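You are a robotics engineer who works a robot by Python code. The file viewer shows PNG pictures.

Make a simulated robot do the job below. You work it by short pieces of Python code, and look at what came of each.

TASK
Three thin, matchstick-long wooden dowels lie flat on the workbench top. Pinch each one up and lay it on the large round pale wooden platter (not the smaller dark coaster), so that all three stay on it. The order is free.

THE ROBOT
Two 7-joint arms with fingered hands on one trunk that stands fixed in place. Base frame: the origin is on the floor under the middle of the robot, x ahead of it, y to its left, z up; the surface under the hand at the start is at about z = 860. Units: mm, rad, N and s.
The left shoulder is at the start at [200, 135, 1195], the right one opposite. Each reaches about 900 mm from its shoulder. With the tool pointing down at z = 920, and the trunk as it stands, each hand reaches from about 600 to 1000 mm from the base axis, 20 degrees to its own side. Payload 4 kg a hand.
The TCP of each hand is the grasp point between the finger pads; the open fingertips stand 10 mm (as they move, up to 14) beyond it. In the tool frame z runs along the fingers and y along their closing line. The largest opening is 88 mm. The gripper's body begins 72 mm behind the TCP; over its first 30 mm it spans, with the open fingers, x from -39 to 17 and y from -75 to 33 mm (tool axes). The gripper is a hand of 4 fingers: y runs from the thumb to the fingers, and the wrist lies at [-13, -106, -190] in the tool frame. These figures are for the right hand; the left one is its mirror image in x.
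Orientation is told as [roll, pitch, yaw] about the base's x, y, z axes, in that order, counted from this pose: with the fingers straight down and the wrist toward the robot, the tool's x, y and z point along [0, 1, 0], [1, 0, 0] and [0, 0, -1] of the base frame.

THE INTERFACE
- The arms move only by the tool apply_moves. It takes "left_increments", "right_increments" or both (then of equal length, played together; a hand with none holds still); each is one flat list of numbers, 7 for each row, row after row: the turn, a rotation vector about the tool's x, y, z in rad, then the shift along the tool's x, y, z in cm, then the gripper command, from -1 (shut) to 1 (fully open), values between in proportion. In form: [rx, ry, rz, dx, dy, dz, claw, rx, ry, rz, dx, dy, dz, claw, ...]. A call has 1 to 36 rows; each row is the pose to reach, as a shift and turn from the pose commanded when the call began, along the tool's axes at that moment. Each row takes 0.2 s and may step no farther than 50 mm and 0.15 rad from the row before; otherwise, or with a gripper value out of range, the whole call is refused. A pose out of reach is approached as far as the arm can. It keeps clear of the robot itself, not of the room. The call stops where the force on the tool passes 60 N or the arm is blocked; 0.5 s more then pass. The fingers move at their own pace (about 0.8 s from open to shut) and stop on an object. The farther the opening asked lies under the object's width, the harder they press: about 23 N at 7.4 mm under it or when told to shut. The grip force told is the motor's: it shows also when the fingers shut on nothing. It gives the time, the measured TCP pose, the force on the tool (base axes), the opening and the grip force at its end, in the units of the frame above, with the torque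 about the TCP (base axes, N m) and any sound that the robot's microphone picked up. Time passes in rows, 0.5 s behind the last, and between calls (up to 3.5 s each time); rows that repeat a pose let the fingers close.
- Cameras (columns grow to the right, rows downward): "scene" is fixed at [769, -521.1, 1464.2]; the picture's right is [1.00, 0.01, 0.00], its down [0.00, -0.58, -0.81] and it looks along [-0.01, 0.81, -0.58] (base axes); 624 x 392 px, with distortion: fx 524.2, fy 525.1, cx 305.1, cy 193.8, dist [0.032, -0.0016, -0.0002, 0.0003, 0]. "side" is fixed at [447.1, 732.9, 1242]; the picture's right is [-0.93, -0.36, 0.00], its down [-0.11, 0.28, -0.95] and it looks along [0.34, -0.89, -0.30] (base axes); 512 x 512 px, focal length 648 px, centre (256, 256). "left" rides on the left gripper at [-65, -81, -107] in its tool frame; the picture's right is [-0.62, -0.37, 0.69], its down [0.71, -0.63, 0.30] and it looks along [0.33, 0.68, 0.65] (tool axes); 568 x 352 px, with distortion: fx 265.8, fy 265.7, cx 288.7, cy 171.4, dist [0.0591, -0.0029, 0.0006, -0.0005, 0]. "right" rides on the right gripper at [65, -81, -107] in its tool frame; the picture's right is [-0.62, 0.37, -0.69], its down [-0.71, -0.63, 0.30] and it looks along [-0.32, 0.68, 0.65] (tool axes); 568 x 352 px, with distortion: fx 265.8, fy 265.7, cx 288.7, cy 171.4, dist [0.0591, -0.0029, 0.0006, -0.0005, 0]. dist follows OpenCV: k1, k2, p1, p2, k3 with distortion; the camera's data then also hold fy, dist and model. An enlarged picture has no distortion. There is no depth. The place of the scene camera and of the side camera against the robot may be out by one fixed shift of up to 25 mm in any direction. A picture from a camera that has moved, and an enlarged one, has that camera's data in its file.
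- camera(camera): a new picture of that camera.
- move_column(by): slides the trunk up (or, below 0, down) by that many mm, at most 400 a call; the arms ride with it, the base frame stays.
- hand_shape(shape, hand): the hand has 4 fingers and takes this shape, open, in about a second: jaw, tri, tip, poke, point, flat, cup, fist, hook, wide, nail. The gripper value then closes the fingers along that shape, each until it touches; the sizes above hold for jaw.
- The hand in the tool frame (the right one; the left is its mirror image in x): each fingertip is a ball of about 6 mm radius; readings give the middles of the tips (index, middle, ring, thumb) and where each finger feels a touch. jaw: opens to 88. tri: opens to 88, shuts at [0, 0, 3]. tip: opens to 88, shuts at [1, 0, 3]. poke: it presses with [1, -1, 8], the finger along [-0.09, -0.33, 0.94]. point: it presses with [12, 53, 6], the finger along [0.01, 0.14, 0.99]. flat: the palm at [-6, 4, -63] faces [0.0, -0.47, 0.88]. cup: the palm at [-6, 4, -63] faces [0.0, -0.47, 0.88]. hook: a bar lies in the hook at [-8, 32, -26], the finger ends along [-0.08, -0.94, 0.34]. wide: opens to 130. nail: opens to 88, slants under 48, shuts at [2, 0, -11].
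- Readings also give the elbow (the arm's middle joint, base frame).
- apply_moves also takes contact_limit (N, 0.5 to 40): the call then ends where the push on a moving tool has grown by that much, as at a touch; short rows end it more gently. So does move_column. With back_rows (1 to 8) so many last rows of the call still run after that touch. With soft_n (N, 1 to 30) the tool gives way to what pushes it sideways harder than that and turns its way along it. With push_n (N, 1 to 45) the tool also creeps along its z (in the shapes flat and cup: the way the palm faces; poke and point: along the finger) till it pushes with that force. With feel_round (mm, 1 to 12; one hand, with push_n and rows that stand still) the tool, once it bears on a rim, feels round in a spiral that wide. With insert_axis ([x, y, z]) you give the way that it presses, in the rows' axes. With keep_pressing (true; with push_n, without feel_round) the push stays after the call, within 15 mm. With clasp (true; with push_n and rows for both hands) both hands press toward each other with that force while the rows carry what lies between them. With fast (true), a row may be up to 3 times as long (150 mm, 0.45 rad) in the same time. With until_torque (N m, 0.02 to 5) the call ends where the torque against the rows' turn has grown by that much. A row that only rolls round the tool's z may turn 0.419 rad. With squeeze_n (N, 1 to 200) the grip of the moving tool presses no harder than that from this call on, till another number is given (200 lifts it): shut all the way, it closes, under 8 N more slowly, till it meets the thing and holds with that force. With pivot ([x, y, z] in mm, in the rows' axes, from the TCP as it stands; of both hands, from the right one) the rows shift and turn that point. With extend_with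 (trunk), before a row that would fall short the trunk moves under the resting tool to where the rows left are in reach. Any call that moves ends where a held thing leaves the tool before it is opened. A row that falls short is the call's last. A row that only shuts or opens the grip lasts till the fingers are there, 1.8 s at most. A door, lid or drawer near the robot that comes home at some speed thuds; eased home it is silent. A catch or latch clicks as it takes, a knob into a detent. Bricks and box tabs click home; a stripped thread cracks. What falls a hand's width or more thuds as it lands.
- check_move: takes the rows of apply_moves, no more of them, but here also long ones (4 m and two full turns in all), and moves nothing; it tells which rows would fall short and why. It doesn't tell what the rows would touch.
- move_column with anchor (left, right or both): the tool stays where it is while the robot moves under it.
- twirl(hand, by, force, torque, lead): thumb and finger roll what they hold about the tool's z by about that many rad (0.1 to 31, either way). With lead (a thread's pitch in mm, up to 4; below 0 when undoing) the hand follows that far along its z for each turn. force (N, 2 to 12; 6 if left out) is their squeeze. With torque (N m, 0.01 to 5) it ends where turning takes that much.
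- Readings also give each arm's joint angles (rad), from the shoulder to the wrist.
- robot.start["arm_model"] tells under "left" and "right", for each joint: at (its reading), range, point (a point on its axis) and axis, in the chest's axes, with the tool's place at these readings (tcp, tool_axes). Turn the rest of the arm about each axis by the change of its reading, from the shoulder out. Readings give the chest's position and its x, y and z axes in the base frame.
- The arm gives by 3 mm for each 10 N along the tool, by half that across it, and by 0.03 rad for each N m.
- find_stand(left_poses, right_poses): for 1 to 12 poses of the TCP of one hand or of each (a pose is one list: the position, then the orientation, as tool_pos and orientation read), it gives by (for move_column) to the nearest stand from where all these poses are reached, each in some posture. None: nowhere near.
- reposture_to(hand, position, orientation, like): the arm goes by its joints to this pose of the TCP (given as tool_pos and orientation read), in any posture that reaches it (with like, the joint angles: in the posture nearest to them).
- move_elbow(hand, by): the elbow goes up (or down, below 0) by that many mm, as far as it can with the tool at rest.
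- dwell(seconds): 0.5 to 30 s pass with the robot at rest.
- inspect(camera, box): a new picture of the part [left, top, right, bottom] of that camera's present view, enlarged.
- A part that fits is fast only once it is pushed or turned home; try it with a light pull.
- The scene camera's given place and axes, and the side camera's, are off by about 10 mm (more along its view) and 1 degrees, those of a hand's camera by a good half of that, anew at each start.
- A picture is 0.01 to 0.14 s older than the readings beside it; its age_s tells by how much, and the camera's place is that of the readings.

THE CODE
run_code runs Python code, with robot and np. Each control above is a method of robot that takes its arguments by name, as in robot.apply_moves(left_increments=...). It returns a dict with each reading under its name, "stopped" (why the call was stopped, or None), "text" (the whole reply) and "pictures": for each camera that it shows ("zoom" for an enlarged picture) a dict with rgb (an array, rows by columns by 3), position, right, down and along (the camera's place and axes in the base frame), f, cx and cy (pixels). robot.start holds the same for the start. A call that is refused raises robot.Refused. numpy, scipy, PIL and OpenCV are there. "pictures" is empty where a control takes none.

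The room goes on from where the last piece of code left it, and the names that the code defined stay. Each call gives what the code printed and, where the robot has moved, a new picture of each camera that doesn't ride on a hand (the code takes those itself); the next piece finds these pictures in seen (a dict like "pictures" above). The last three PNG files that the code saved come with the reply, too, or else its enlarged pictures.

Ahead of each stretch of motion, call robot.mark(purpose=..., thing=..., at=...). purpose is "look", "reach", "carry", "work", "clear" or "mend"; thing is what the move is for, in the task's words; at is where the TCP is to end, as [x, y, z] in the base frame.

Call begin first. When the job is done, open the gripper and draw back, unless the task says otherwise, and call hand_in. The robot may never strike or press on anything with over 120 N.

Request:
begin()

```text
The code runs in /workdir/runs/start0.
time_s: 0.0
left_tool_pos: [542.9, 336.0, 1082.5]
left_orientation: [0.0, 0.001, 0.001]
left_wrist_force: [-0.1, -0.6, 0.1]
left_moment: [0.02, -0.03, 0.0]
left_gripper_width: 87.7
left_finger_force: 0.0
left_shape: jaw
left_fingertips: [[-5.3, 48.8, 2.1], [8.5, 50.0, 3.4], [23.7, 50.1, 0.0], [-0.1, -50.3, 1.0]]
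left_joint angles: [0.738, 0.258, 0.005, 2.368, -1.58, -0.412, 0.955]
left_elbow: [293.4, 218.2, 1534.1]
right_tool_pos: [632.6, -158.6, 1103.5]
right_orientation: [0.0, 0.001, -0.001]
right_wrist_force: [-0.1, 0.3, -0.3]
right_moment: [0.0, -0.01, 0.0]
right_gripper_width: 87.7
right_finger_force: 0.1
right_shape: jaw
right_fingertips: [[4.2, 48.6, 2.1], [-9.4, 50.8, 2.5], [-23.5, 49.9, 0.6], [0.0, -50.5, 0.2]]
right_joint angles: [0.332, 0.232, 0.243, 2.318, -0.274, -0.047, 0.164]
right_elbow: [315.6, -165.9, 1538.5]
trunk travel left (down, up): [-650.0, 120.0]
chest position: [201.2, -0.3, 1194.4]
chest axes: [[1.0, -0.0002, -0.0013], [0.0002, 1.0, -0.0001], [0.0013, 0.0001, 1.0]]
at 0 s; pictures: scene, side
```

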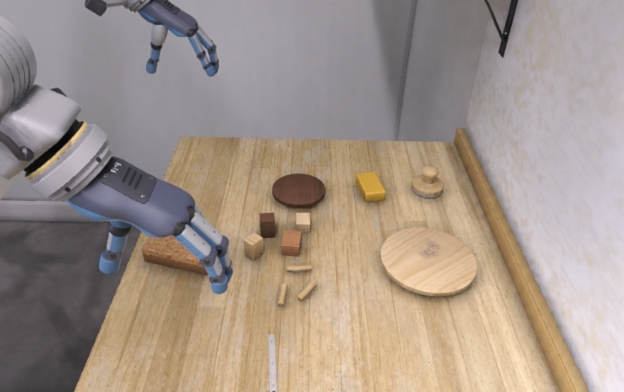

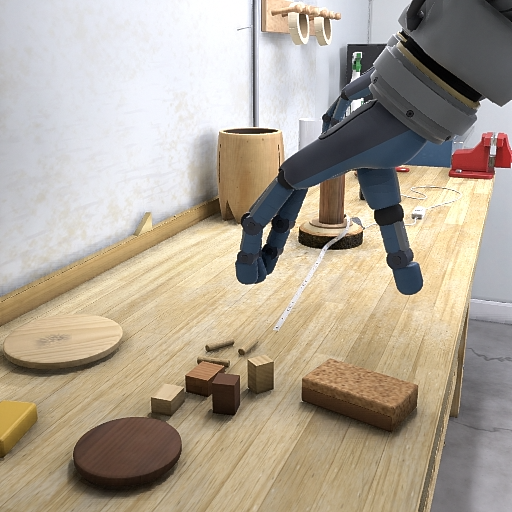

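```python
import numpy as np, cv2
from PIL import Image
print(robot.start.keys())
for k,v in robot.start['pictures'].items():
    print(k,{a:b for a,b in v.items() if a!='rgb'})
z1=robot.inspect(camera='scene',box=[240,220,344,324])
z2=robot.inspect(camera='side',box=[180,315,280,415])
print(z1['text']);print(z2['text'])
for z in (z1,z2):
    p=z['pictures']['zoom']; print({a:b for a,b in p.items() if a!='rgb'},p['rgb'].shape)
Image.fromarray(z1['pictures']['zoom']['rgb']).save('z1.png')
Image.fromarray(z2['pictures']['zoom']['rgb']).save('z2.png')
print(robot.start['arm_model'])
```

```text
dict_keys(['stopped', 'text', 'time_s', 'left_tool_pos', 'left_orientation', 'left_wrist_force', 'left_moment', 'left_gripper_width', 'left_finger_force', 'left_shape', 'left_fingertips', 'left_joint angles', 'left_elbow', 'right_tool_pos', 'right_orientation', 'right_wrist_force', 'right_moment', 'right_gripper_width', 'right_finger_force', 'right_shape', 'right_fingertips', 'right_joint angles', 'right_elbow', 'trunk travel left (down, up)', 'chest position', 'chest axes', 'pictures', 'arm_model'])
scene {'position': array([ 769. , -521.1, 1464.2]), 'right': array([1.    , 0.0061, 0.    ]), 'down': array([ 0.0036, -0.5827, -0.8127]), 'along': array([-0.005 ,  0.8126, -0.5827]), 'f': 524.2, 'cx': 305.1, 'cy': 193.8, 'fy': 525.1, 'dist': array([ 0.032 , -0.0016, -0.0002,  0.0003,  0.    ]), 'model': 'radial', 'age_s': 0.049}
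right {'position': array([ 550.3,  -93.7, 1211.5]), 'right': array([ 0.3688, -0.6194,  0.693 ]), 'down': array([-0.6301, -0.7147, -0.3035]), 'along': array([ 0.6833, -0.3248, -0.6539]), 'f': 265.8, 'cx': 288.7, 'cy': 171.4, 'fy': 265.7, 'dist': array([ 0.0591, -0.0029,  0.0006, -0.0005,  0.    ]), 'model': 'radial', 'age_s': 0.053}
left {'position': array([ 460.1,  268.9, 1189.7]), 'right': array([-0.3694, -0.6193, -0.6928]), 'down': array([-0.6312,  0.7143, -0.3021]), 'along': array([ 0.682 ,  0.3257, -0.6548]), 'f': 265.8, 'cx': 288.7, 'cy': 171.4, 'fy': 265.7, 'dist': array([ 0.0591, -0.0029,  0.0006, -0.0005,  0.    ]), 'model': 'radial', 'age_s': 0.052}
side {'position': array([ 447.1,  732.9, 1242. ]), 'right': array([-0.9329, -0.3602,  0.    ]), 'down': array([-0.1096,  0.2837, -0.9526]), 'along': array([ 0.3432, -0.8887, -0.3041]), 'f': 648.4, 'cx': 256.0, 'cy': 256.0, 'age_s': 0.059}
3.75 times; it has an f, cx and cy of its own
5.12 times; it has an f, cx and cy of its own
{'position': array([ 769. , -521.1, 1464.2]), 'right': array([1.    , 0.0061, 0.    ]), 'down': array([ 0.0036, -0.5827, -0.8127]), 'along': array([-0.005 ,  0.8126, -0.5827]), 'f': 1965.2, 'cx': 361.0, 'cy': -98.0, 'age_s': 0.049} (388, 624, 3)
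{'position': array([ 447.1,  732.9, 1242. ]), 'right': array([-0.9329, -0.3602,  0.    ]), 'down': array([-0.1096,  0.2837, -0.9526]), 'along': array([ 0.3432, -0.8887, -0.3041]), 'f': 3319.7, 'cx': 389.1, 'cy': -302.1, 'age_s': 0.059} (512, 512, 3)
{'left': {'at': [0.73897, 0.25848, 0.00559, 2.36876, -1.57882, -0.41277, 0.95487], 'range': [[-2.16421, 2.16421], [-1.46608, 2.05949], [-2.56563, 2.56563], [0.03491, 2.56563], [-2.86234, 2.86234], [-2.00713, 2.00713], [-3.00197, 3.00197]], 'point': [[-1.4, 134.9, -149.4], [-1.5, 134.8, 0.6], [18.8, 153.4, 105.1], [92.7, 220.8, 339.7], [154.2, 276.0, 268.9], [234.0, 347.4, 79.8], [276.2, 347.4, 24.0]], 'axis': [[-0.0013, -0.0001, 1.0], [-0.6735, 0.7392, -0.0008], [-0.1877, -0.172, -0.967], [-0.6694, 0.7429, -0.0022], [-0.3674, -0.3285, 0.8701], [0.651, 0.5774, 0.4928], [-0.603, -0.0011, 0.7978]], 'slides': [False, False, False, False, False, False, False], 'tcp': [340.2, 335.0, -109.9], 'tool_axes': [[-0.0004, 1.0, 0.0011], [1.0, 0.0004, 0.0014], [0.0014, 0.0011, -1.0]]}, 'right': {'at': [0.33196, 0.233, 0.24312, 2.31762, -0.27384, -0.04677, 0.16424], 'range': [[-2.16421, 2.16421], [-1.46608, 2.05949], [-2.56563, 2.56563], [0.03491, 2.56563], [-2.86234, 2.86234], [-2.00713, 2.00713], [-3.00197, 3.00197]], 'point': [[-1.4, -135.1, -149.5], [-1.5, -135.2, 0.5], [21.9, -143.3, 105.7], [112.6, -165.3, 343.0], [200.8, -170.2, 279.5], [323.7, -171.8, 100.3], [365.9, -171.8, 44.5]], 'axis': [[0.0013, 0.0001, -1.0], [0.326, 0.9454, 0.0006], [0.217, -0.0754, 0.9733], [0.0949, 0.9939, 0.0558], [0.5655, -0.0077, -0.8247], [-0.1302, 0.9866, -0.0984], [0.603, 0.0, -0.7977]], 'slides': [False, False, False, False, False, False, False], 'tcp': [429.9, -159.2, -89.3], 'tool_axes': [[0.0002, 1.0, 0.0001], [1.0, -0.0002, 0.0015], [0.0015, 0.0001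, -1.0]]}}
at 0 s; pictures: z1.png, z2.png
```

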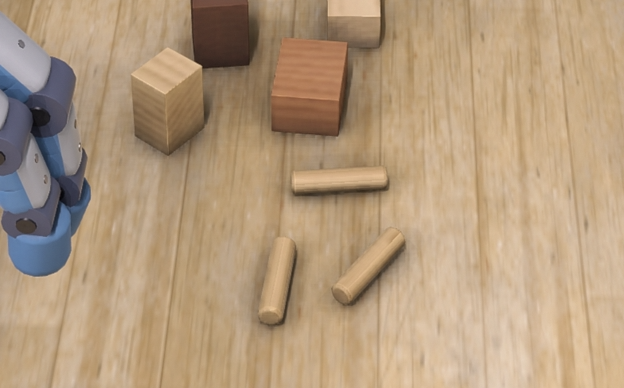

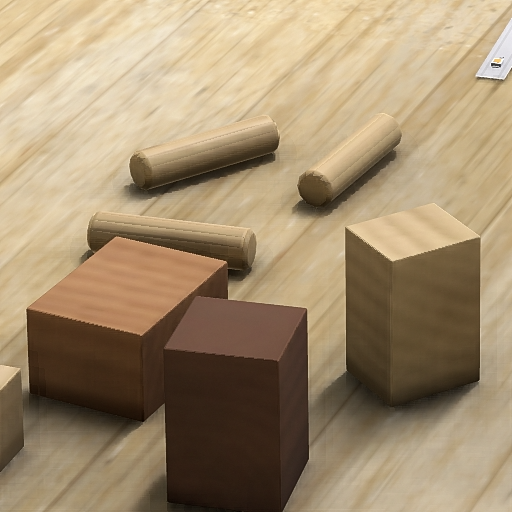

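```python
def ray(p,u,v):
    if 'dist' in p and p.get('dist') is not None:
        K=np.array([[p['f'],0,p['cx']],[0,p.get('fy',p['f']),p['cy']],[0,0,1.]])
        x,y=cv2.undistortPoints(np.array([[[u,v]]],float),K,np.array(p['dist'],float))[0,0]
    else:
        x=(u-p['cx'])/p['f']; y=(v-p['cy'])/p['f']
    d=np.array(p['along'])+x*np.array(p['right'])+y*np.array(p['down'])
    return np.array(p['position'],float),d/np.linalg.norm(d)
def onz(p,u,v,z):
    o,d=ray(p,u,v); return o+d*(z-o[2])/d[2]
def tri(*rs):
    A=np.zeros((3,3));b=np.zeros(3)
    for o,d in rs:
        M=np.eye(3)-np.outer(d,d);A+=M;b+=M@o
    x=np.linalg.solve(A,b)
    return x,[np.linalg.norm(np.cross(x-o,d)) for o,d in rs]
def proj(p,X):
    q=np.array(X,float)-np.array(p['position']);x=q@p['right']/(q@p['along']);y=q@p['down']/(q@p['along'])
    if p.get('dist') is not None:
        k1,k2,p1,p2,k3=p['dist'];r2=x*x+y*y;s=1+k1*r2+k2*r2*r2+k3*r2**3
        x,y=x*s+2*p1*x*y+p2*(r2+2*x*x),y*s+p1*(r2+2*y*y)+2*p2*x*y
    return np.array([p['cx']+p['f']*x,p['cy']+p.get('fy',p['f'])*y])
np.set_printoptions(precision=1,suppress=True)
S=z1['pictures']['zoom'];D=z2['pictures']['zoom']
pairs={'A-':((293,183),(250,249)),'A+':((387,178),(92,233)),'Bnear':((270,315),(392,128)),'Bfar':((285,246),(314,187)),'Cnear':((342,295),(272,133)),'Cfar':((397,238),(139,170))}
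for k,(a,b) in pairs.items():
    print(k,tri(ray(S,*a),ray(D,*b)),onz(S,*a,864),onz(D,*b,864))
r=robot.camera(camera='right');l=robot.camera(camera='left')
R0=r['pictures']['right'];L0=l['pictures']['left']
Image.fromarray(R0['rgb']).resize((1136,704),Image.LANCZOS).save('r.png')
Image.fromarray(L0['rgb']).resize((1136,704),Image.LANCZOS).save('l.png')
```

```text
A- (array([734.3,  86.4, 880.6]), [np.float64(2.276436485096691), np.float64(2.2764364850964736)]) [735.4 105.  864. ] [744.8  57.  864. ]
A+ (array([774. ,  90.4, 879.7]), [np.float64(2.5806072107894056), np.float64(2.5806072107895073)]) [776.5 108.4 864. ] [784.9  63.3 864. ]
Bnear (array([727.4,  12.1, 880.6]), [np.float64(2.6159678632153023), np.float64(2.6159678632152947)]) [728.7  28.4 864. ] [737.3 -20.6 864. ]
Bfar (array([732.6,  50.1, 880.3]), [np.float64(1.9271452848588724), np.float64(1.9271452848589425)]) [733.4  67.  864. ] [743.2  19.5 864. ]
Cnear (array([755.7,  23.6, 879.6]), [np.float64(2.575132657756224), np.float64(2.5751326577562343)]) [757.8  39.5 864. ] [765.9  -6.3 864. ]
Cfar (array([778. ,  55.2, 879.6]), [np.float64(2.4462749711678713), np.float64(2.446274971167892)]) [780.6  72.  864. ] [789.3  26.7 864. ]
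at 0 s; pictures: r.png, l.png
```

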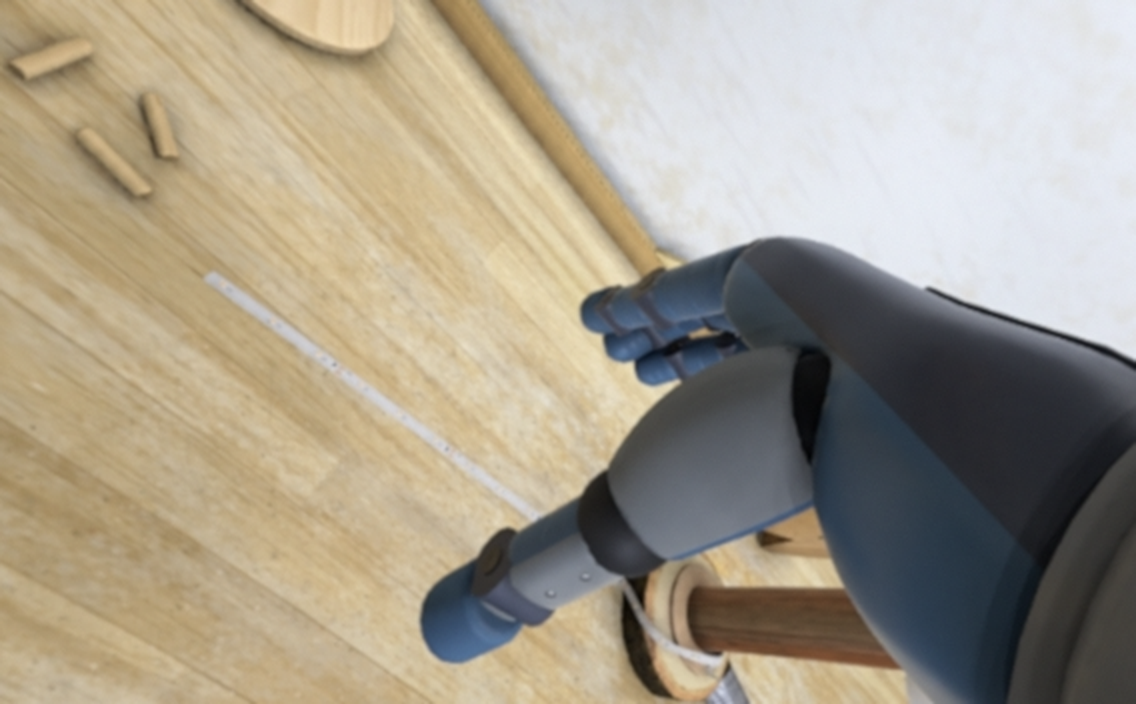

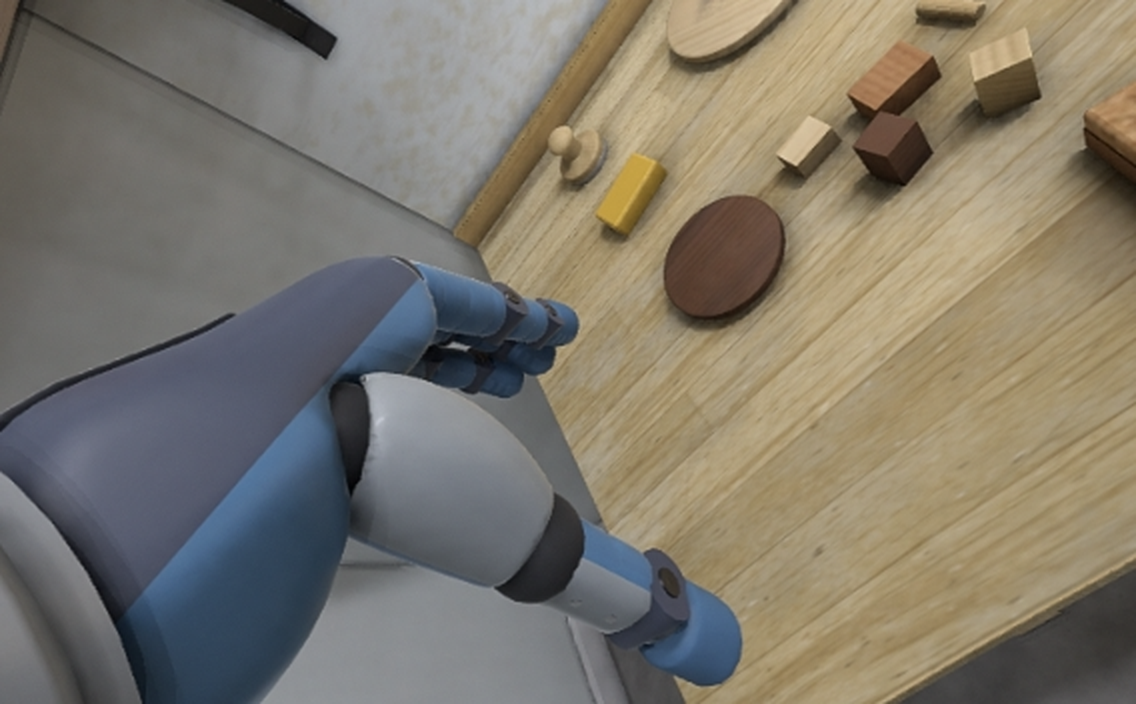

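```python
def zoom(cam,box,name):
    z=robot.inspect(camera=cam,box=box);p=z['pictures']['zoom'];Image.fromarray(p['rgb']).save(name);print(name,p['rgb'].shape,p['f'],p['cx'],p['cy']);return p
RZ=zoom('right',[0,0,170,110],'rz.png')
LZ=zoom('left',[380,0,540,100],'lz.png')
SZ=zoom('scene',[230,160,340,270],'sz.png')
```

```text
rz.png (351, 568, 3) 863.5 911.9 539.4
lz.png (351, 568, 3) 946.1 -301.1 593.9
sz.png (388, 624, 3) 1854.6 383.0 119.3
at 0 s; pictures: rz.png, lz.png, sz.png
```

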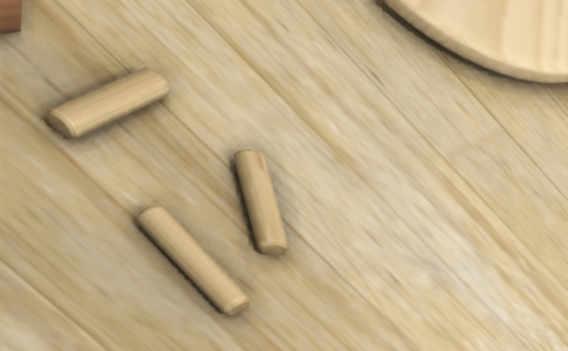

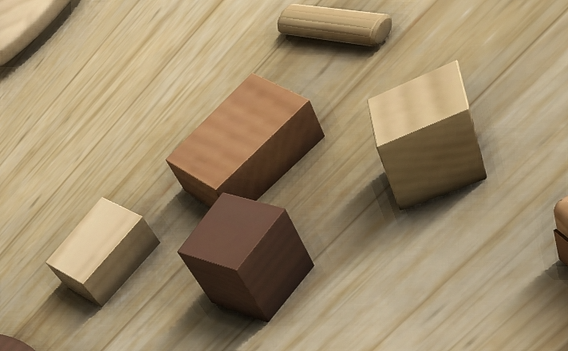

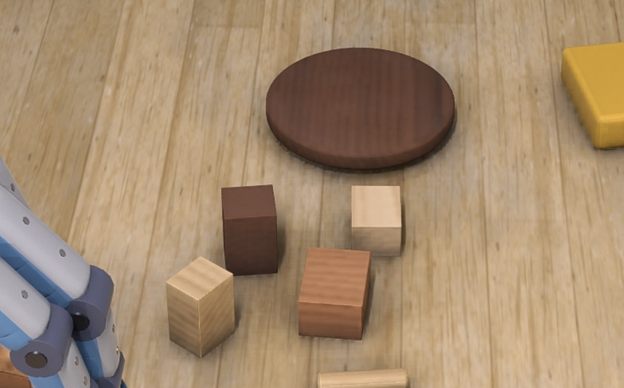

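```python
SF1=zoom('scene',[80,200,260,310],'a.png')
SF2=zoom('scene',[130,10,240,85],'b.png')
DF=zoom('side',[220,160,440,310],'c.png')
from scipy.spatial.transform import Rotation as Rot
R0m=np.array([[0,1,0],[1,0,0],[0,0,-1.]]).T
def Rmat(o): return Rot.from_euler('xyz',o).as_matrix()@R0m
st=robot.start
for h in ('left','right'):
    for t in st[h+'_fingertips']:
        X=np.array(st[h+'_tool_pos'])+Rmat(st[h+'_orientation'])@np.array(t)
        print(h,X,proj(SF1,X),proj(SF2,X),proj(DF,X))
```

```text
a.png (388, 624, 3) 1829.2 781.1 -18.7
b.png (388, 624, 3) 2730.3 934.5 951.3
c.png (512, 512, 3) 1508.9 83.8 304.9
left [ 591.7  330.7 1080.4] [ 437.7 -387.9] [422.  400.2] [116.7 384.4]
left [ 592.9  344.5 1079.1] [ 444.6 -396.9] [432.3 386.7] [ 97.  403.5]
left [ 593.   359.8 1082.4] [ 448.7 -415.4] [438.4 359.2] [ 77.9 410.6]
left [ 492.6  335.8 1081.6] [ 242.4 -394.9] [130.4 389.8] [447.5 432.2]
right [ 681.2 -154.4 1101.4] [474.1 271.7] [ 476.3 1384.7] [251.3  67.5]
right [ 683.4 -168.1 1100.9] [475.2 308.2] [ 477.8 1439.3] [253.7  64.8]
right [ 682.5 -182.1 1102.9] [463.5 341.8] [ 460.4 1489.3] [261.1  58.6]
right [ 582.1 -158.5 1103.4] [113.2 275.4] [ -62.4 1390.3] [418.2  72.5]
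at 0 s; pictures: a.png, b.png, c.png
```

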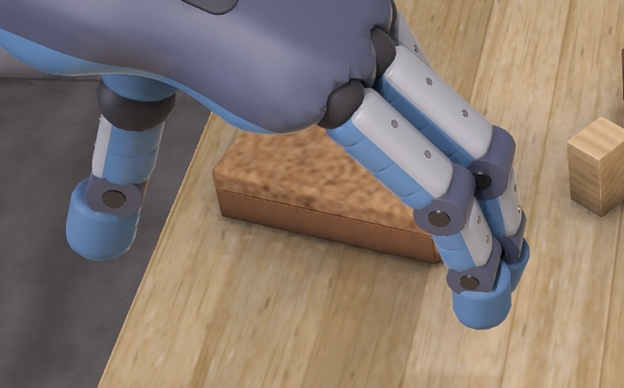

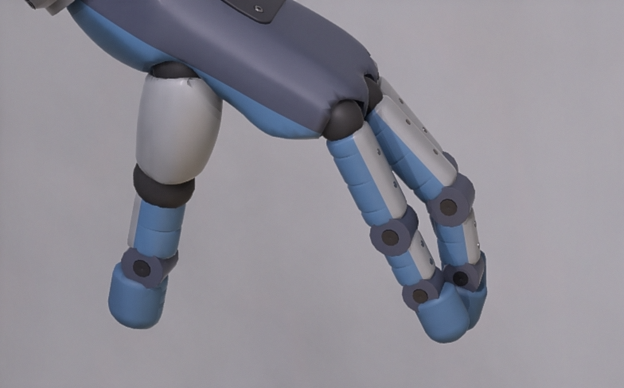

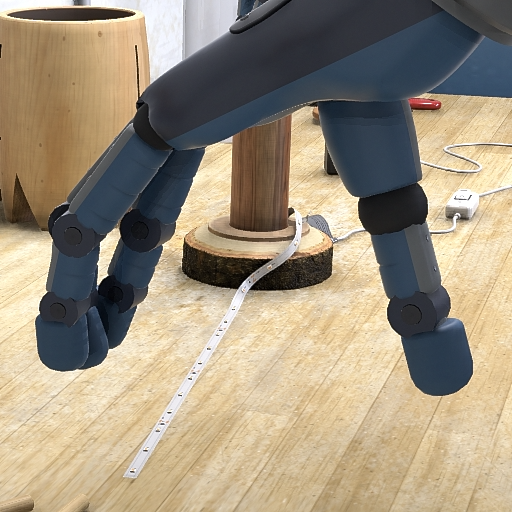

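```python
from scipy.optimize import least_squares
# observations: name -> list of (cam, picture, u, v, sigma_px)
obs=[]
def add(cam,p,d,s=1.5):
    for k,(u,v) in d.items(): obs.append((k,cam,p,u,v,s))
add('scene',S,{'RBfl':(282,39),'RBfr':(348,42),'RBnr':(341,101),'RBnl':(272,96),'g_RBnl':(272,131),'g_RBnr':(339,135),
 'PBf':(167,48),'PBr':(202,66),'PBn':(166,93),'PBl':(131,74),'g_PBn':(168,154),'g_PBr':(204,124),'g_PBl':(135,135)})
add('side',D,{'RBnr':(117,237),'RBnl':(228,261),'RBfl':(142,335),'RBfr':(27,308),'g_RBfl':(143,420),'g_RBfr':(30,394),
 'PBn':(434,204),'PBl':(480,237),'PBf':(392,261),'PBr':(346,227),'g_PBf':(392,405),'g_PBl':(479,381),'g_PBr':(347,369),
 'DBnr':(197,296),'DBnl':(307,308),'DBfl':(279,361),'DBfr':(164,348)},2)
add('left',LZ,{'RBnr':(253,74),'RBnl':(309,99),'RBfr':(166,160),'g_RBnl':(325,136),'PBn':(457,60),'PBl':(470,108),'PBf':(377,147),'PBr':(368,99),'g_PBl':(486,177),'g_PBf':(401,208),
 'DBnr':(222,193),'DBnl':(285,209),'DBfl':(239,270),'DBfr':(178,252),'g_DBnl':(314,265),'SBnr':(103,197),'SBnl':(141,217),'SBfl':(85,286),'SBfr':(47,264)})
add('scene',SZ,{'DBfl':(221,187),'DBfr':(273,185),'DBnr':(276,216),'DBnl':(223,219),'g_DBnl':(226,274),'SBfl':(352,186),'SBfr':(400,186),'SBnr':(401,227),'SBnl':(351,227)})
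add('right',RZ,{'g_RBnr':(21,31)},2)
add('right',RZ,{'d_A-':(58,124),'d_A+':(163,83),'d_Bf':(149,215),'d_Bn':(237,306),'d_Cf':(248,158),'d_Cn':(273,249)},3)
add('left',LZ,{'d_A-':(384,30),'d_A+':(281,19)},3)
add('scene',S,{'d_A-':(292,183),'d_A+':(388,178),'d_Bn':(270,316),'d_Bf':(285,246),'d_Cn':(341,296),'d_Cf':(397,238)},3)
add('side',D,{'d_A-':(251,249),'d_A+':(92,233),'d_Bn':(390,129),'d_Bf':(313,188),'d_Cn':(270,133),'d_Cf':(138,171)},4)
def tip(h,i,dy): 
    t=np.array(st[h+'_fingertips'][i],float);t[1]+=dy*np.sign(t[1]);t[2]-=1
    return np.array(st[h+'_tool_pos'])+Rmat(st[h+'_orientation'])@t
known=[('scene',SF1,tip('right',3,3),99,232,8),('scene',SF1,tip('right',2,2),482,305,8),('scene',SF2,tip('left',3,3),136,305,7),('scene',SF2,tip('left',0,2),445,319,7),
 ('side',DF,tip('left',3,3),441,368,7),('side',DF,tip('left',2,2),62,347,7)]
cams=['scene','side','left','right']
def corr(p,c):
    B=np.array([p['right'],p['down'],p['along']],float).T
    B2=B@Rot.from_rotvec(c[3:6]).as_matrix()
    q=dict(p);q['position']=np.array(p['position'])+B@c[:3];q['right'],q['down'],q['along']=B2.T
    return q
def solve(obs,known,zprior=(860,6),extra=None):
    names=sorted({o[0] for o in obs})
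    X0=[]
    for n in names:
        o=[o for o in obs if o[0]==n]
        X0.append(tri(*[ray(a[2],a[3],a[4]) for a in o])[0] if len(o)>1 else onz(o[0][2],o[0][3],o[0][4],870))
    x0=np.r_[np.zeros(24),np.zeros(3),860,4.3,np.ravel(X0)]
    def f(x):
        C={c:x[6*i:6*i+6] for i,c in enumerate(cams)};sh=x[24:27];zt=x[27];rad=x[28];P=dict(zip(names,x[29:].reshape(-1,3)))
        r=[];cache={}
        def cp(c,p):
            if id(p) not in cache:
                q=corr(p,C[c])
                if c in('scene','side'): q['position']=q['position']+sh
                cache[id(p)]=q
            return cache[id(p)]
        for n,c,p,u,v,s in obs: r+=list((proj(cp(c,p),P[n])-[u,v])/s)
        for c,p,X,u,v,s in known: r+=list((proj(cp(c,p),X)-[u,v])/s)
        for c in cams:
            k=1 if c in('scene','side') else .55
            r+=list(C[c]/(k*np.array([6,6,10,.011,.011,.011])))
        r+=list(sh/12);r.append((zt-zprior[0])/zprior[1]);r.append((rad-4.3)/1)
        for n in names:
            if n.startswith('g_'): r.append((P[n][2]-zt)/.3)
            if n.startswith('d_'): r.append((P[n][2]-zt-rad)/.2)
        return np.array(r)
    s=least_squares(f,x0,x_scale='jac',loss='soft_l1',f_scale=2)
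    x=s.x;cov=np.linalg.inv(s.jac.T@s.jac);sd=np.sqrt(np.diag(cov))
    C={c:x[6*i:6*i+6] for i,c in enumerate(cams)}
    return dict(C=C,sh=x[24:27],zt=x[27],rad=x[28],P=dict(zip(names,x[29:].reshape(-1,3))),sd=dict(zip(names,sd[29:].reshape(-1,3))),res=s.fun,cost=s.cost)
B=solve(obs,known)
print(B['cost'],len(B['res']),B['sh'],B['zt'],B['rad'])
for c in cams: print(c,B['C'][c][:3],np.degrees(B['C'][c][3:]))
for n in B['P']: print(n,B['P'][n],B['sd'][n])
print(B['res'][2*len(obs):2*len(obs)+12])
def cal(c,p):
    q=corr(p,B['C'][c])
    if c in('scene','side'): q['position']=q['position']+B['sh']
    return q
PS=zoom('scene',[370,215,490,305],'a.png');PD=zoom('side',[0,280,130,410],'b.png')
```

```text
15.270536215145718 214 [ -8.2   8.4 -14.8] 858.7093437183635 3.9927309547437404
scene [-0.5 -0.2  9.1] [-0.7  0.  -0.8]
side [1.6 1.5 1.3] [ 0.2 -0.4 -0.2]
left [-4.   0.2 -0.4] [ 0.1 -0.2  0.1]
right [0.6 2.8 0.1] [-0.1  0.  -0. ]
DBfl [679.5 186.1 893.9] [1.6 2.2 1.8]
DBfr [703.9 189.6 893.6] [1.7 2.2 1.9]
DBnl [682.9 163.4 893.9] [1.6 2.1 1.8]
DBnr [707.  166.7 893.7] [1.7 2.2 1.9]
PBf [674.4 136.6 893.5] [1.6 2.1 1.8]
PBl [660.6 118.4 893.5] [1.6 2.1 1.8]
PBn [676.  106.8 893.5] [1.7 2.1 1.9]
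PBr [690.  124.5 893.5] [1.7 2.1 1.9]
RBfl [722.6 161.1 878.6] [1.9 2.3 2. ]
RBfr [751.5 159.3 878.6] [2.  2.3 2.1]
RBnl [719.7 123.  878.8] [1.8 2.2 2. ]
RBnr [748.6 120.7 878.2] [2.  2.3 2.1]
SBfl [741.  211.7 875.9] [2.  2.4 2.2]
SBfr [764.7 212.4 876. ] [2.1 2.4 2.2]
SBnl [742.2 180.3 876.7] [2.  2.3 2.2]
SBnr [765.6 180.3 876.5] [2.1 2.3 2.2]
d_A+ [770.2  91.4 862.7] [2.2 2.4 2.2]
d_A- [729.7  86.9 862.7] [2.  2.3 2.2]
d_Bf [728.4  51.5 862.7] [2.  2.3 2.2]
d_Bn [724.3  13.  862.7] [2.1 2.3 2.2]
d_Cf [773.4  57.6 862.7] [2.2 2.4 2.2]
d_Cn [751.8  25.2 862.7] [2.2 2.3 2.2]
g_DBnl [682.8 163.6 858.8] [1.8 2.2 2.1]
g_PBf [674.6 136.2 858.7] [1.7 2.2 2.1]
g_PBl [660.5 118.7 858.6] [1.7 2.2 2.1]
g_PBn [675.7 107.1 858.7] [1.8 2.3 2.1]
g_PBr [689.5 125.7 858.8] [1.8 2.3 2.1]
g_RBfl [722.4 162.4 858.7] [2.  2.4 2.1]
g_RBfr [750.4 161.4 858.7] [2.2 2.5 2.1]
g_RBnl [719.3 123.2 858.6] [1.9 2.2 2.1]
g_RBnr [748.3 120.7 858.7] [2.1 2.5 2.1]
[-0.3 -0.3  0.3 -0.1 -0.7  0.1  0.3  0.2  0.2  0.1 -0.4 -0.1]
a.png (388, 624, 3) 2267.8 -226.4 -91.2
b.png (512, 512, 3) 2553.6 1008.2 -94.5
at 0 s; pictures: a.png, b.png
```

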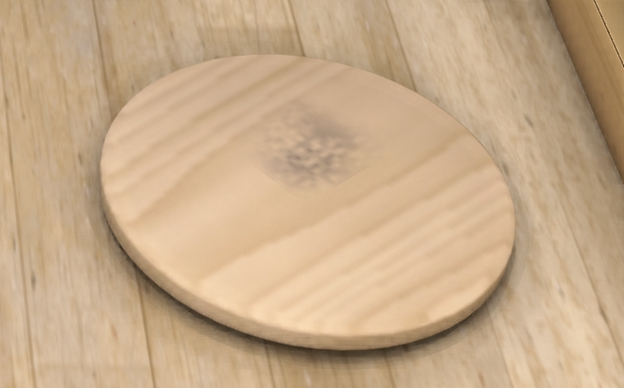

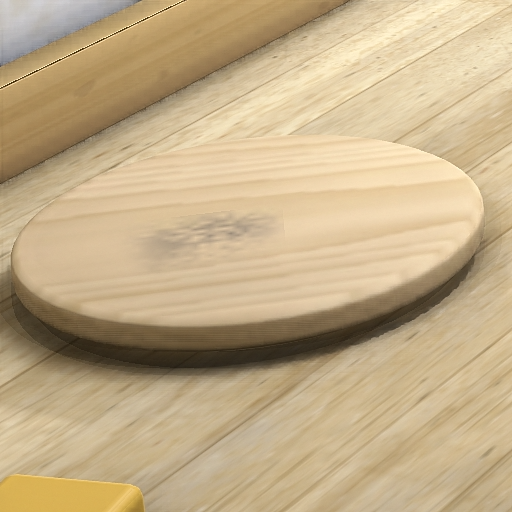

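```python
ps=cal('scene',PS);pd=cal('side',PD)
e1=[(101,165),(125,103),(180,68),(258,54),(340,65),(420,96),(485,152),(514,225),(490,288),(420,327),(350,336),(270,324),(190,289),(125,230)]
e2=[(11,262),(40,208),(120,166),(200,143),(295,134),(400,144),(465,172),(484,207),(455,256),(380,295),(290,319),(200,326),(100,316),(35,291)]
def f(x):
    return [np.linalg.norm(onz(p,u,v,x[2])[:2]-x[:2])-x[3] for p,e in((ps,e1),(pd,e2)) for u,v in e]
s=least_squares(f,[950,110,875,75]);print(s.x,s.fun)
print(tri(ray(ps,305,152),ray(pd,215,232)))
P=B['P']
dow={}
for k,a,b in (('A','d_A-','d_A+'),('B','d_Bn','d_Bf'),('C','d_Cn','d_Cf')):
    c=(P[a]+P[b])/2;d=P[b]-P[a];ang=np.arctan2(d[1],d[0]);dow[k]=(c,ang);print(k,c,np.degrees(ang),np.linalg.norm(d))
for k in dow:
    c,a=dow[k]
    print(k,robot.find_stand(left_poses=[[c[0],c[1],863,0,0,a-np.pi/2],[950,110,885,0,0,a-np.pi/2]])['text'])
```

```text
[953.9 109.4 871.   75. ] [ 0.1  0.6  0.2 -0.4 -2.  -1.8 -2.1 -0.9  0.2  0.1 -0.  -0.7 -1.3 -1.
  1.1  1.3  1.3  2.7  1.1 -0.8 -1.1 -0.6  1.   1.4  1.9  0.5 -0.7 -0.1]
(array([956.6, 125.4, 873.3]), [np.float64(0.8898857595324995), np.float64(0.8898857595325654)])
A [750.   89.1 862.7] 6.318313643771951 40.73536773188811
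B [726.4  32.2 862.7] 83.90964757212886 38.680516325752336
C [762.6  41.4 862.7] 56.27892966603067 38.97567424895184
A by: None
B by: -100.0
C by: None
at 0 s; pictures: scene, side
```

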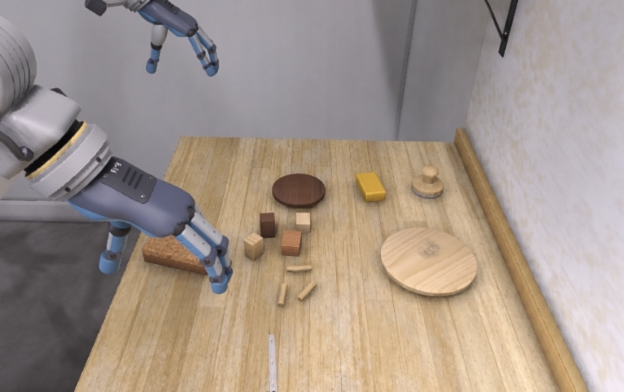

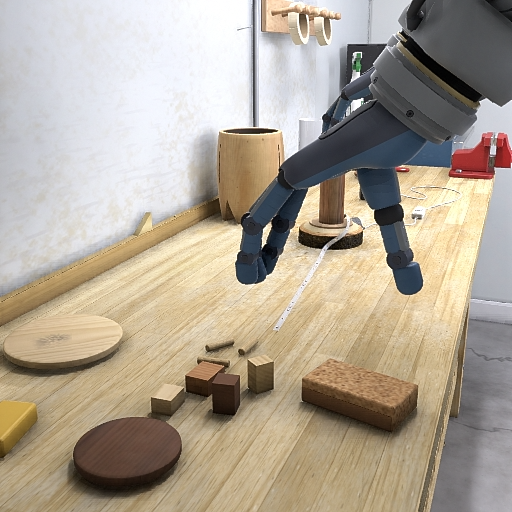

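```python
for h in ('left','right'):
    for k in dow:
        c,a=dow[k]
        for yaw in (a-np.pi/2,a+np.pi/2):
            if abs(yaw)>2: continue
            print(h,k,round(np.degrees(yaw)),robot.find_stand(**{h+'_poses':[[c[0],c[1],860,0,0,yaw]]})['text'])
for h in ('left','right'):
  for pos in ([920,110,875],[950,110,875],[980,110,875]):
    print(h,pos,[(y,robot.find_stand(**{h+'_poses':[pos+[0,0,np.radians(y)]]})['by']) for y in (-45,-30,-15,0,15,30,45,60)])
```

```text
left A -84 by: -100.0
left A 96 by: -100.0
left B -6 by: 0.0
left C -34 by: 0.0
right A -84 by: -100.0
right A 96 by: -100.0
right B -6 by: 0.0
right C -34 by: 0.0
left [920, 110, 875] [(-45, None), (-30, -100.0), (-15, -100.0), (0, -100.0), (15, -100.0), (30, -100.0), (45, -100.0), (60, None)]
left [950, 110, 875] [(-45, None), (-30, None), (-15, None), (0, -100.0), (15, -100.0), (30, None), (45, None), (60, None)]
left [980, 110, 875] [(-45, None), (-30, None), (-15, None), (0, None), (15, None), (30, None), (45, None), (60, None)]
right [920, 110, 875] [(-45, None), (-30, None), (-15, None), (0, None), (15, None), (30, None), (45, None), (60, None)]
right [950, 110, 875] [(-45, None), (-30, None), (-15, None), (0, None), (15, None), (30, None), (45, None), (60, None)]
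right [980, 110, 875] [(-45, None), (-30, None), (-15, None), (0, None), (15, None), (30, None), (45, None), (60, None)]
at 0 s; pictures: scene, side
```

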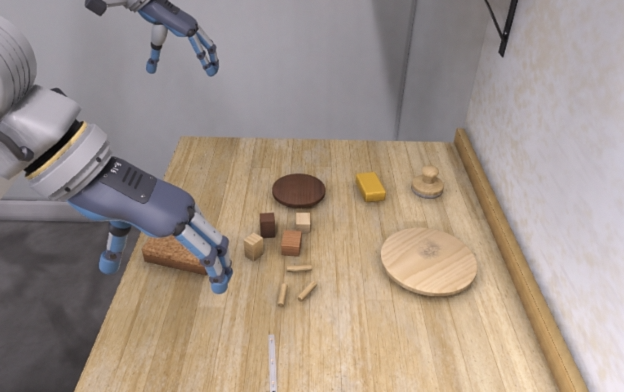

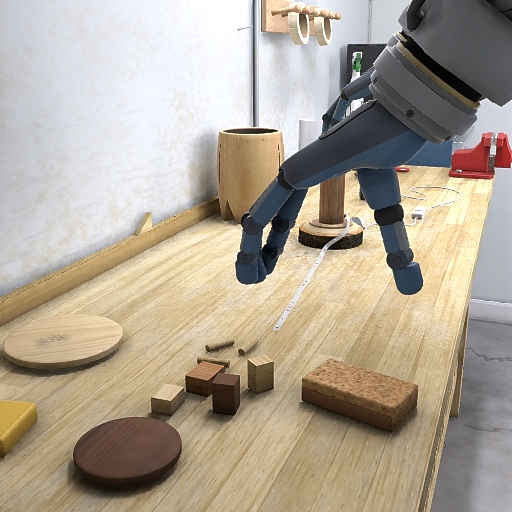

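```python
np.set_printoptions(precision=2,suppress=True)
last=robot.start
def show(r):
    global last; last=r
    print('t',r.get('time_s'),'stopped',r['stopped'])
    for k in r:
        if k.startswith('left_') or k in('chest position',) or 'sound' in k: print('  ',k,r[k])
def gv(w): return float(np.clip(-1+2*w/88,-1,1))
def rows_from(poses,base=None):
    # poses: list of (pos, [r,p,y], grip)
    p0,o0=base if base is not None else (last['left_tool_pos'],last['left_orientation'])
    Rb=Rmat(o0);out=[]
    for p,o,g in poses:
        rv=Rot.from_matrix(Rb.T@Rmat(o)).as_rotvec();d=Rb.T@(np.array(p,float)-np.array(p0))/10
        out+=[float(v) for v in (*rv,*d,g)]
    return out
def ease(t): return t*t*(3-2*t)
def bez(pts,t):
    pts=[np.array(p,float) for p in pts]
    while len(pts)>1: pts=[(1-t)*a+t*b for a,b in zip(pts[:-1],pts[1:])]
    return pts[0]
def path(pts,y0,y1,g0,g1,n):
    ts=np.linspace(0,1,400);Q=np.array([bez(pts,t) for t in ts]);L=np.r_[0,np.cumsum(np.linalg.norm(np.diff(Q,axis=0),axis=1))]
    out=[]
    for i in range(1,n+1):
        s=0.7*ease(i/n)+0.3*i/n
        p=np.array([np.interp(s*L[-1],L,Q[:,j]) for j in range(3)])
        out.append((p,[0,0,y0+(y1-y0)*s],g0+(g1-g0)*min(1,1.3*i/n)))
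    return out
cC,aC=dow['C'];yC=aC-np.pi/2
robot.mark(purpose='reach',thing='first dowel',at=[float(cC[0]),float(cC[1]),860.])
r=robot.hand_shape(shape='nail',hand='left');show(r)
r=robot.move_column(by=-110);show(r)
p0=np.array(last['left_tool_pos'])
hov=np.array([cC[0],cC[1],895.])
pl=path([p0,[680,140,985],[cC[0]-10,cC[1]+15,955],hov],0,yC,1,gv(18),13)
print(robot.check_move(left_increments=rows_from(pl))['text'])
for q in pl: print(q)
```

```text
t 0.9 stopped None
   left_tool_pos [542.9, 336.3, 1082.6]
   left_orientation [0.0, 0.001, 0.001]
   left_wrist_force [-0.3, 1.0, 0.0]
   left_moment [0.01, -0.03, 0.02]
   left_gripper_width 88.1
   left_finger_force 0.0
   left_shape nail
   left_fingertips [[0.0, 48.7, 2.0], [8.1, -2.7, -35.7], [21.2, -7.3, -41.2], [-0.1, -50.3, 1.0]]
   left_joint angles [0.738, 0.258, 0.005, 2.368, -1.583, -0.412, 0.96]
   left_elbow [293.4, 218.2, 1534.1]
   chest position [201.1, -0.2, 1194.4]
t 2.8 stopped None
   left_tool_pos [542.9, 335.9, 973.3]
   left_orientation [0.001, 0.001, 0.001]
   left_wrist_force [0.6, 0.6, 1.1]
   left_moment [0.04, 0.0, -0.04]
   left_gripper_width 88.1
   left_finger_force 0.1
   left_shape nail
   left_fingertips [[0.0, 48.7, 2.0], [8.3, -3.2, -40.4], [20.9, -6.5, -46.9], [-0.1, -50.3, 1.0]]
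   left_joint angles [0.738, 0.265, 0.005, 2.37, -1.56, -0.412, 0.934]
   left_elbow [295.0, 226.1, 1426.2]
   chest position [201.7, -0.2, 1087.8]
every row is in reach
left fingertips at the last pose, as now bent (base frame): [[802.0, 13.0, 894.0], [763.0, 49.0, 936.0], [768.0, 61.0, 942.0], [720.0, 68.0, 895.0]]
(array([550.77, 324.67, 973.93]), [0, 0, np.float64(-0.020520003538564)], 0.8409090909090909)
(array([563.45, 306.69, 974.77]), [0, 0, np.float64(-0.05341630163955172)], 0.6818181818181819)
(array([580.11, 283.24, 975.51]), [0, 0, np.float64(-0.09643865892797703)], 0.5227272727272727)
(array([599.96, 255.57, 975.79]), [0, 0, np.float64(-0.14733684002885378)], 0.36363636363636365)
(array([622.19, 224.98, 975.19]), [0, 0, np.float64(-0.2038606095671959)], 0.20454545454545459)
(array([645.93, 192.76, 973.25]), [0, 0, np.float64(-0.2637597321680171)], 0.045454545454545414)
(array([670.29, 160.22, 969.43]), [0, 0, np.float64(-0.3247839724563315)], -0.11363636363636354)
(array([694.28, 128.75, 963.17]), [0, 0, np.float64(-0.3846830950571528)], -0.2727272727272727)
(array([716.74,  99.81, 953.85]), [0, 0, np.float64(-0.4412068645954948)], -0.4318181818181819)
(array([736.23,  75.11, 940.93]), [0, 0, np.float64(-0.4921050456963717)], -0.5909090909090908)
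(array([750.94,  56.61, 924.65]), [0, 0, np.float64(-0.535127402984797)], -0.5909090909090908)
(array([759.42,  45.75, 907.59]), [0, 0, np.float64(-0.5680237010857846)], -0.5909090909090908)
(array([762.59,  41.39, 895.  ]), [0, 0, np.float64(-0.5885437046243487)], -0.5909090909090908)
at 3 s; pictures: scene, side
```

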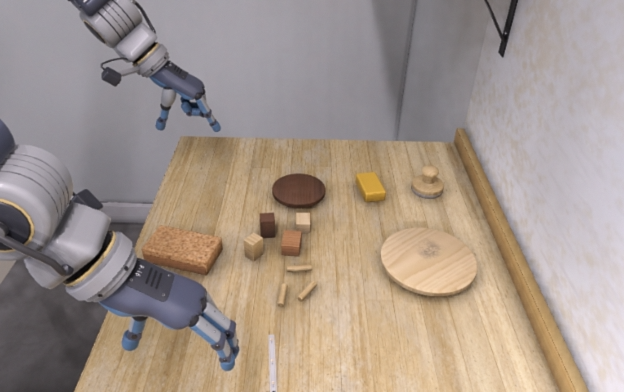

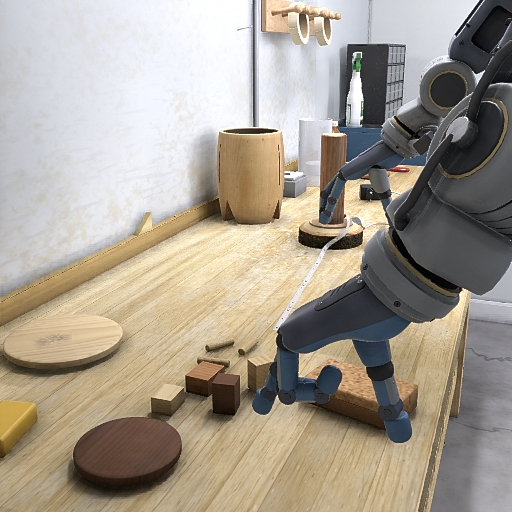

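```python
L1=robot.camera(camera='left')['pictures']['left']
L1z=zoom('left',[400,0,568,110],'a.png')
r=robot.apply_moves(left_increments=rows_from(pl));show(r)
cmd=(pl[-1][0],pl[-1][1])
H1=robot.camera(camera='left')['pictures']['left'];Image.fromarray(H1['rgb']).resize((1136,704),Image.LANCZOS).save('b.png')
S1=zoom('scene',[250,215,360,320],'c.png');r1=r
```

```text
a.png (351, 568, 3) 862.8 -320.6 540.1
t 6.6 stopped None
   left_tool_pos [761.5, 41.3, 893.4]
   left_orientation [0.002, 0.001, -0.587]
   left_wrist_force [0.6, 0.7, -0.5]
   left_moment [0.01, 0.02, -0.02]
   left_gripper_width 18.8
   left_finger_force 0.0
   left_shape nail
   left_fingertips [[-2.2, 15.0, -10.7], [6.3, -2.0, -39.3], [20.9, -6.5, -46.9], [-2.0, -15.8, -10.8]]
   left_joint angles [0.134, 0.754, 0.253, 1.81, -1.792, -0.171, 1.258]
   left_elbow [472.3, 159.8, 1326.2]
   chest position [202.0, -0.4, 1087.7]
c.png (388, 624, 3) 1945.4 312.2 -78.6
at 7 s; pictures: scene, side, a.png, b.png, c.png
```

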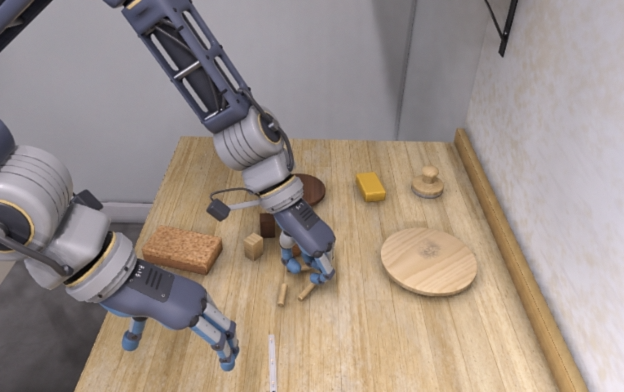

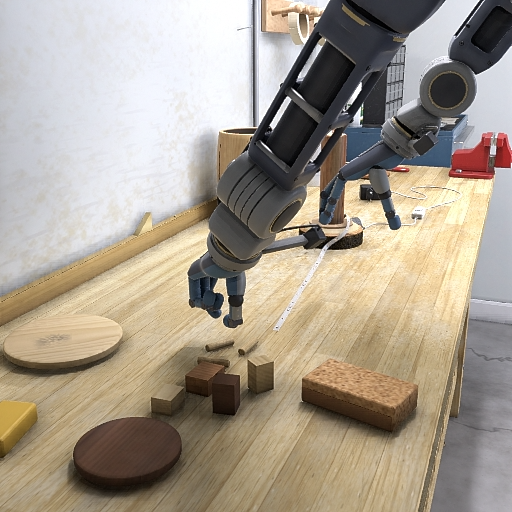

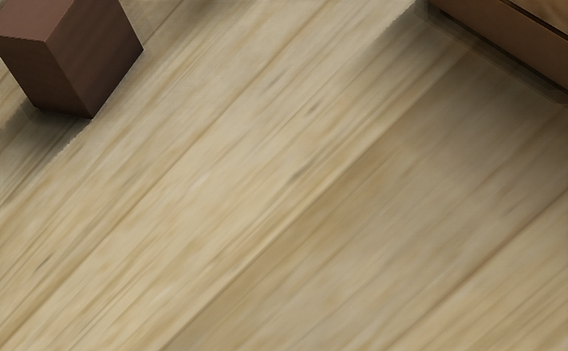

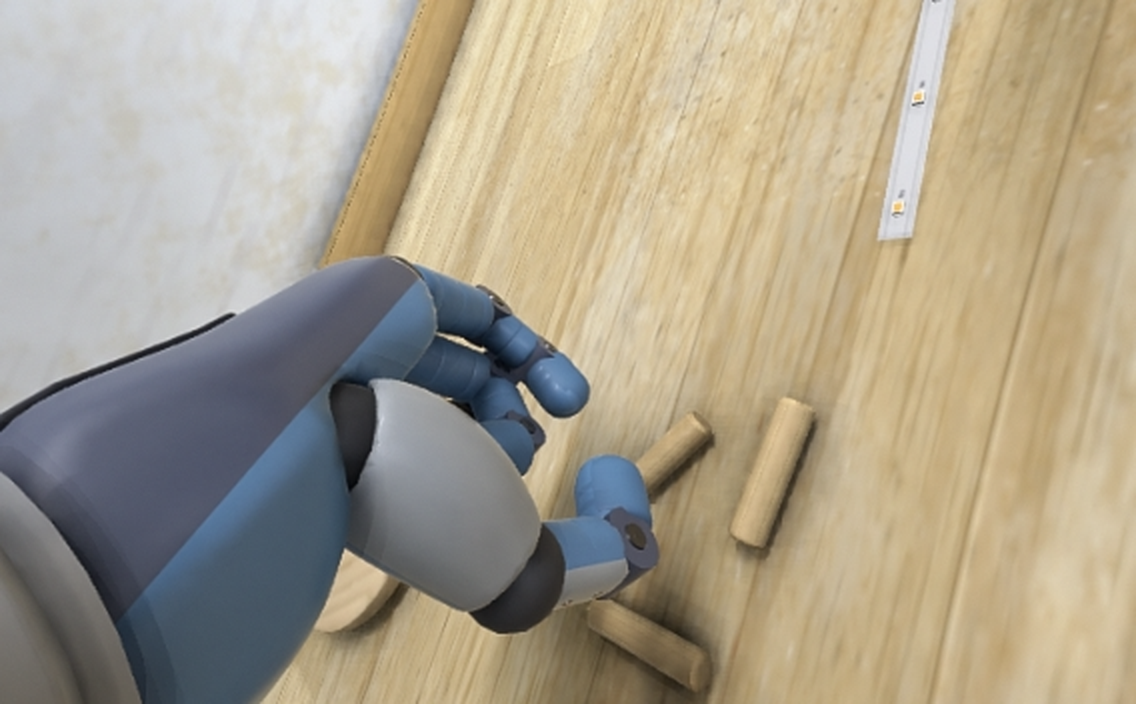

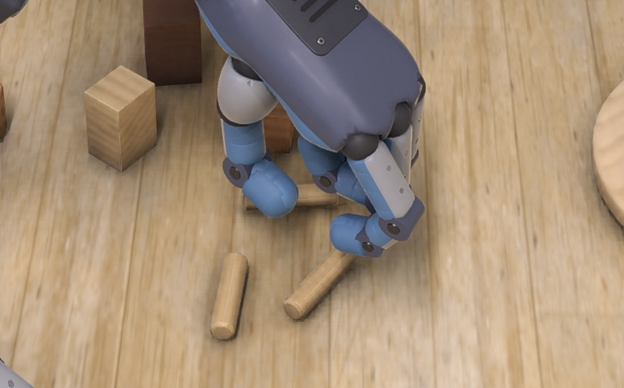

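```python
H1z=zoom('left',[245,160,425,352],'a.png')
D1=zoom('side',[175,275,275,375],'b.png')
S1=zoom('scene',[265,240,355,310],'c.png')
def tips(r): return [np.array(r['left_tool_pos'])+Rmat(r['left_orientation'])@np.array(t) for t in r['left_fingertips']]
for c,p in (('left',H1z),('side',D1),('scene',S1)):
    q=cal(c,p)
    print(c,[proj(q,t) for t in tips(r1)])
    print({k:proj(q,P[k]) for k in P if k.startswith('d_')})
```

```text
a.png (351, 568, 3) 498.6 198.9 21.3
b.png (512, 512, 3) 3319.7 414.7 -97.3
c.png (388, 624, 3) 2921.4 284.7 -257.1
left [array([184.66,  68.79]), array([105.26, 111.61]), array([ 50.29, 159.42]), array([224.84, 151.01])]
{'d_A+': array([220.99, 268.66]), 'd_A-': array([324.04, 324.76]), 'd_Bf': array([362.8 , 202.17]), 'd_Bn': array([412.08,  76.52]), 'd_Cf': array([244.  , 168.49]), 'd_Cn': array([321.05,  94.66])}
side [array([208.9, 184.7]), array([213.62, 105.68]), array([171.32,  93.93]), array([273.55, 223.53])]
{'d_A+': array([116.35, 434.08]), 'd_A-': array([277.58, 454.28]), 'd_Bf': array([339.98, 394.18]), 'd_Bn': array([412.46, 335.32]), 'd_Cf': array([164.97, 375.14]), 'd_Cn': array([295.76, 337.47])}
scene [array([338.96, 200.92]), array([304.5 ,  74.48]), array([322.22,  14.31]), array([241.53, 151.58])]
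{'d_A+': array([326.41, 152.14]), 'd_A-': array([182.42, 160.58]), 'd_Bf': array([172.22, 252.83]), 'd_Bn': array([149.83, 360.47]), 'd_Cf': array([337.84, 239.46]), 'd_Cn': array([256.  , 327.35])}
at 7 s; pictures: a.png, b.png, c.png
```

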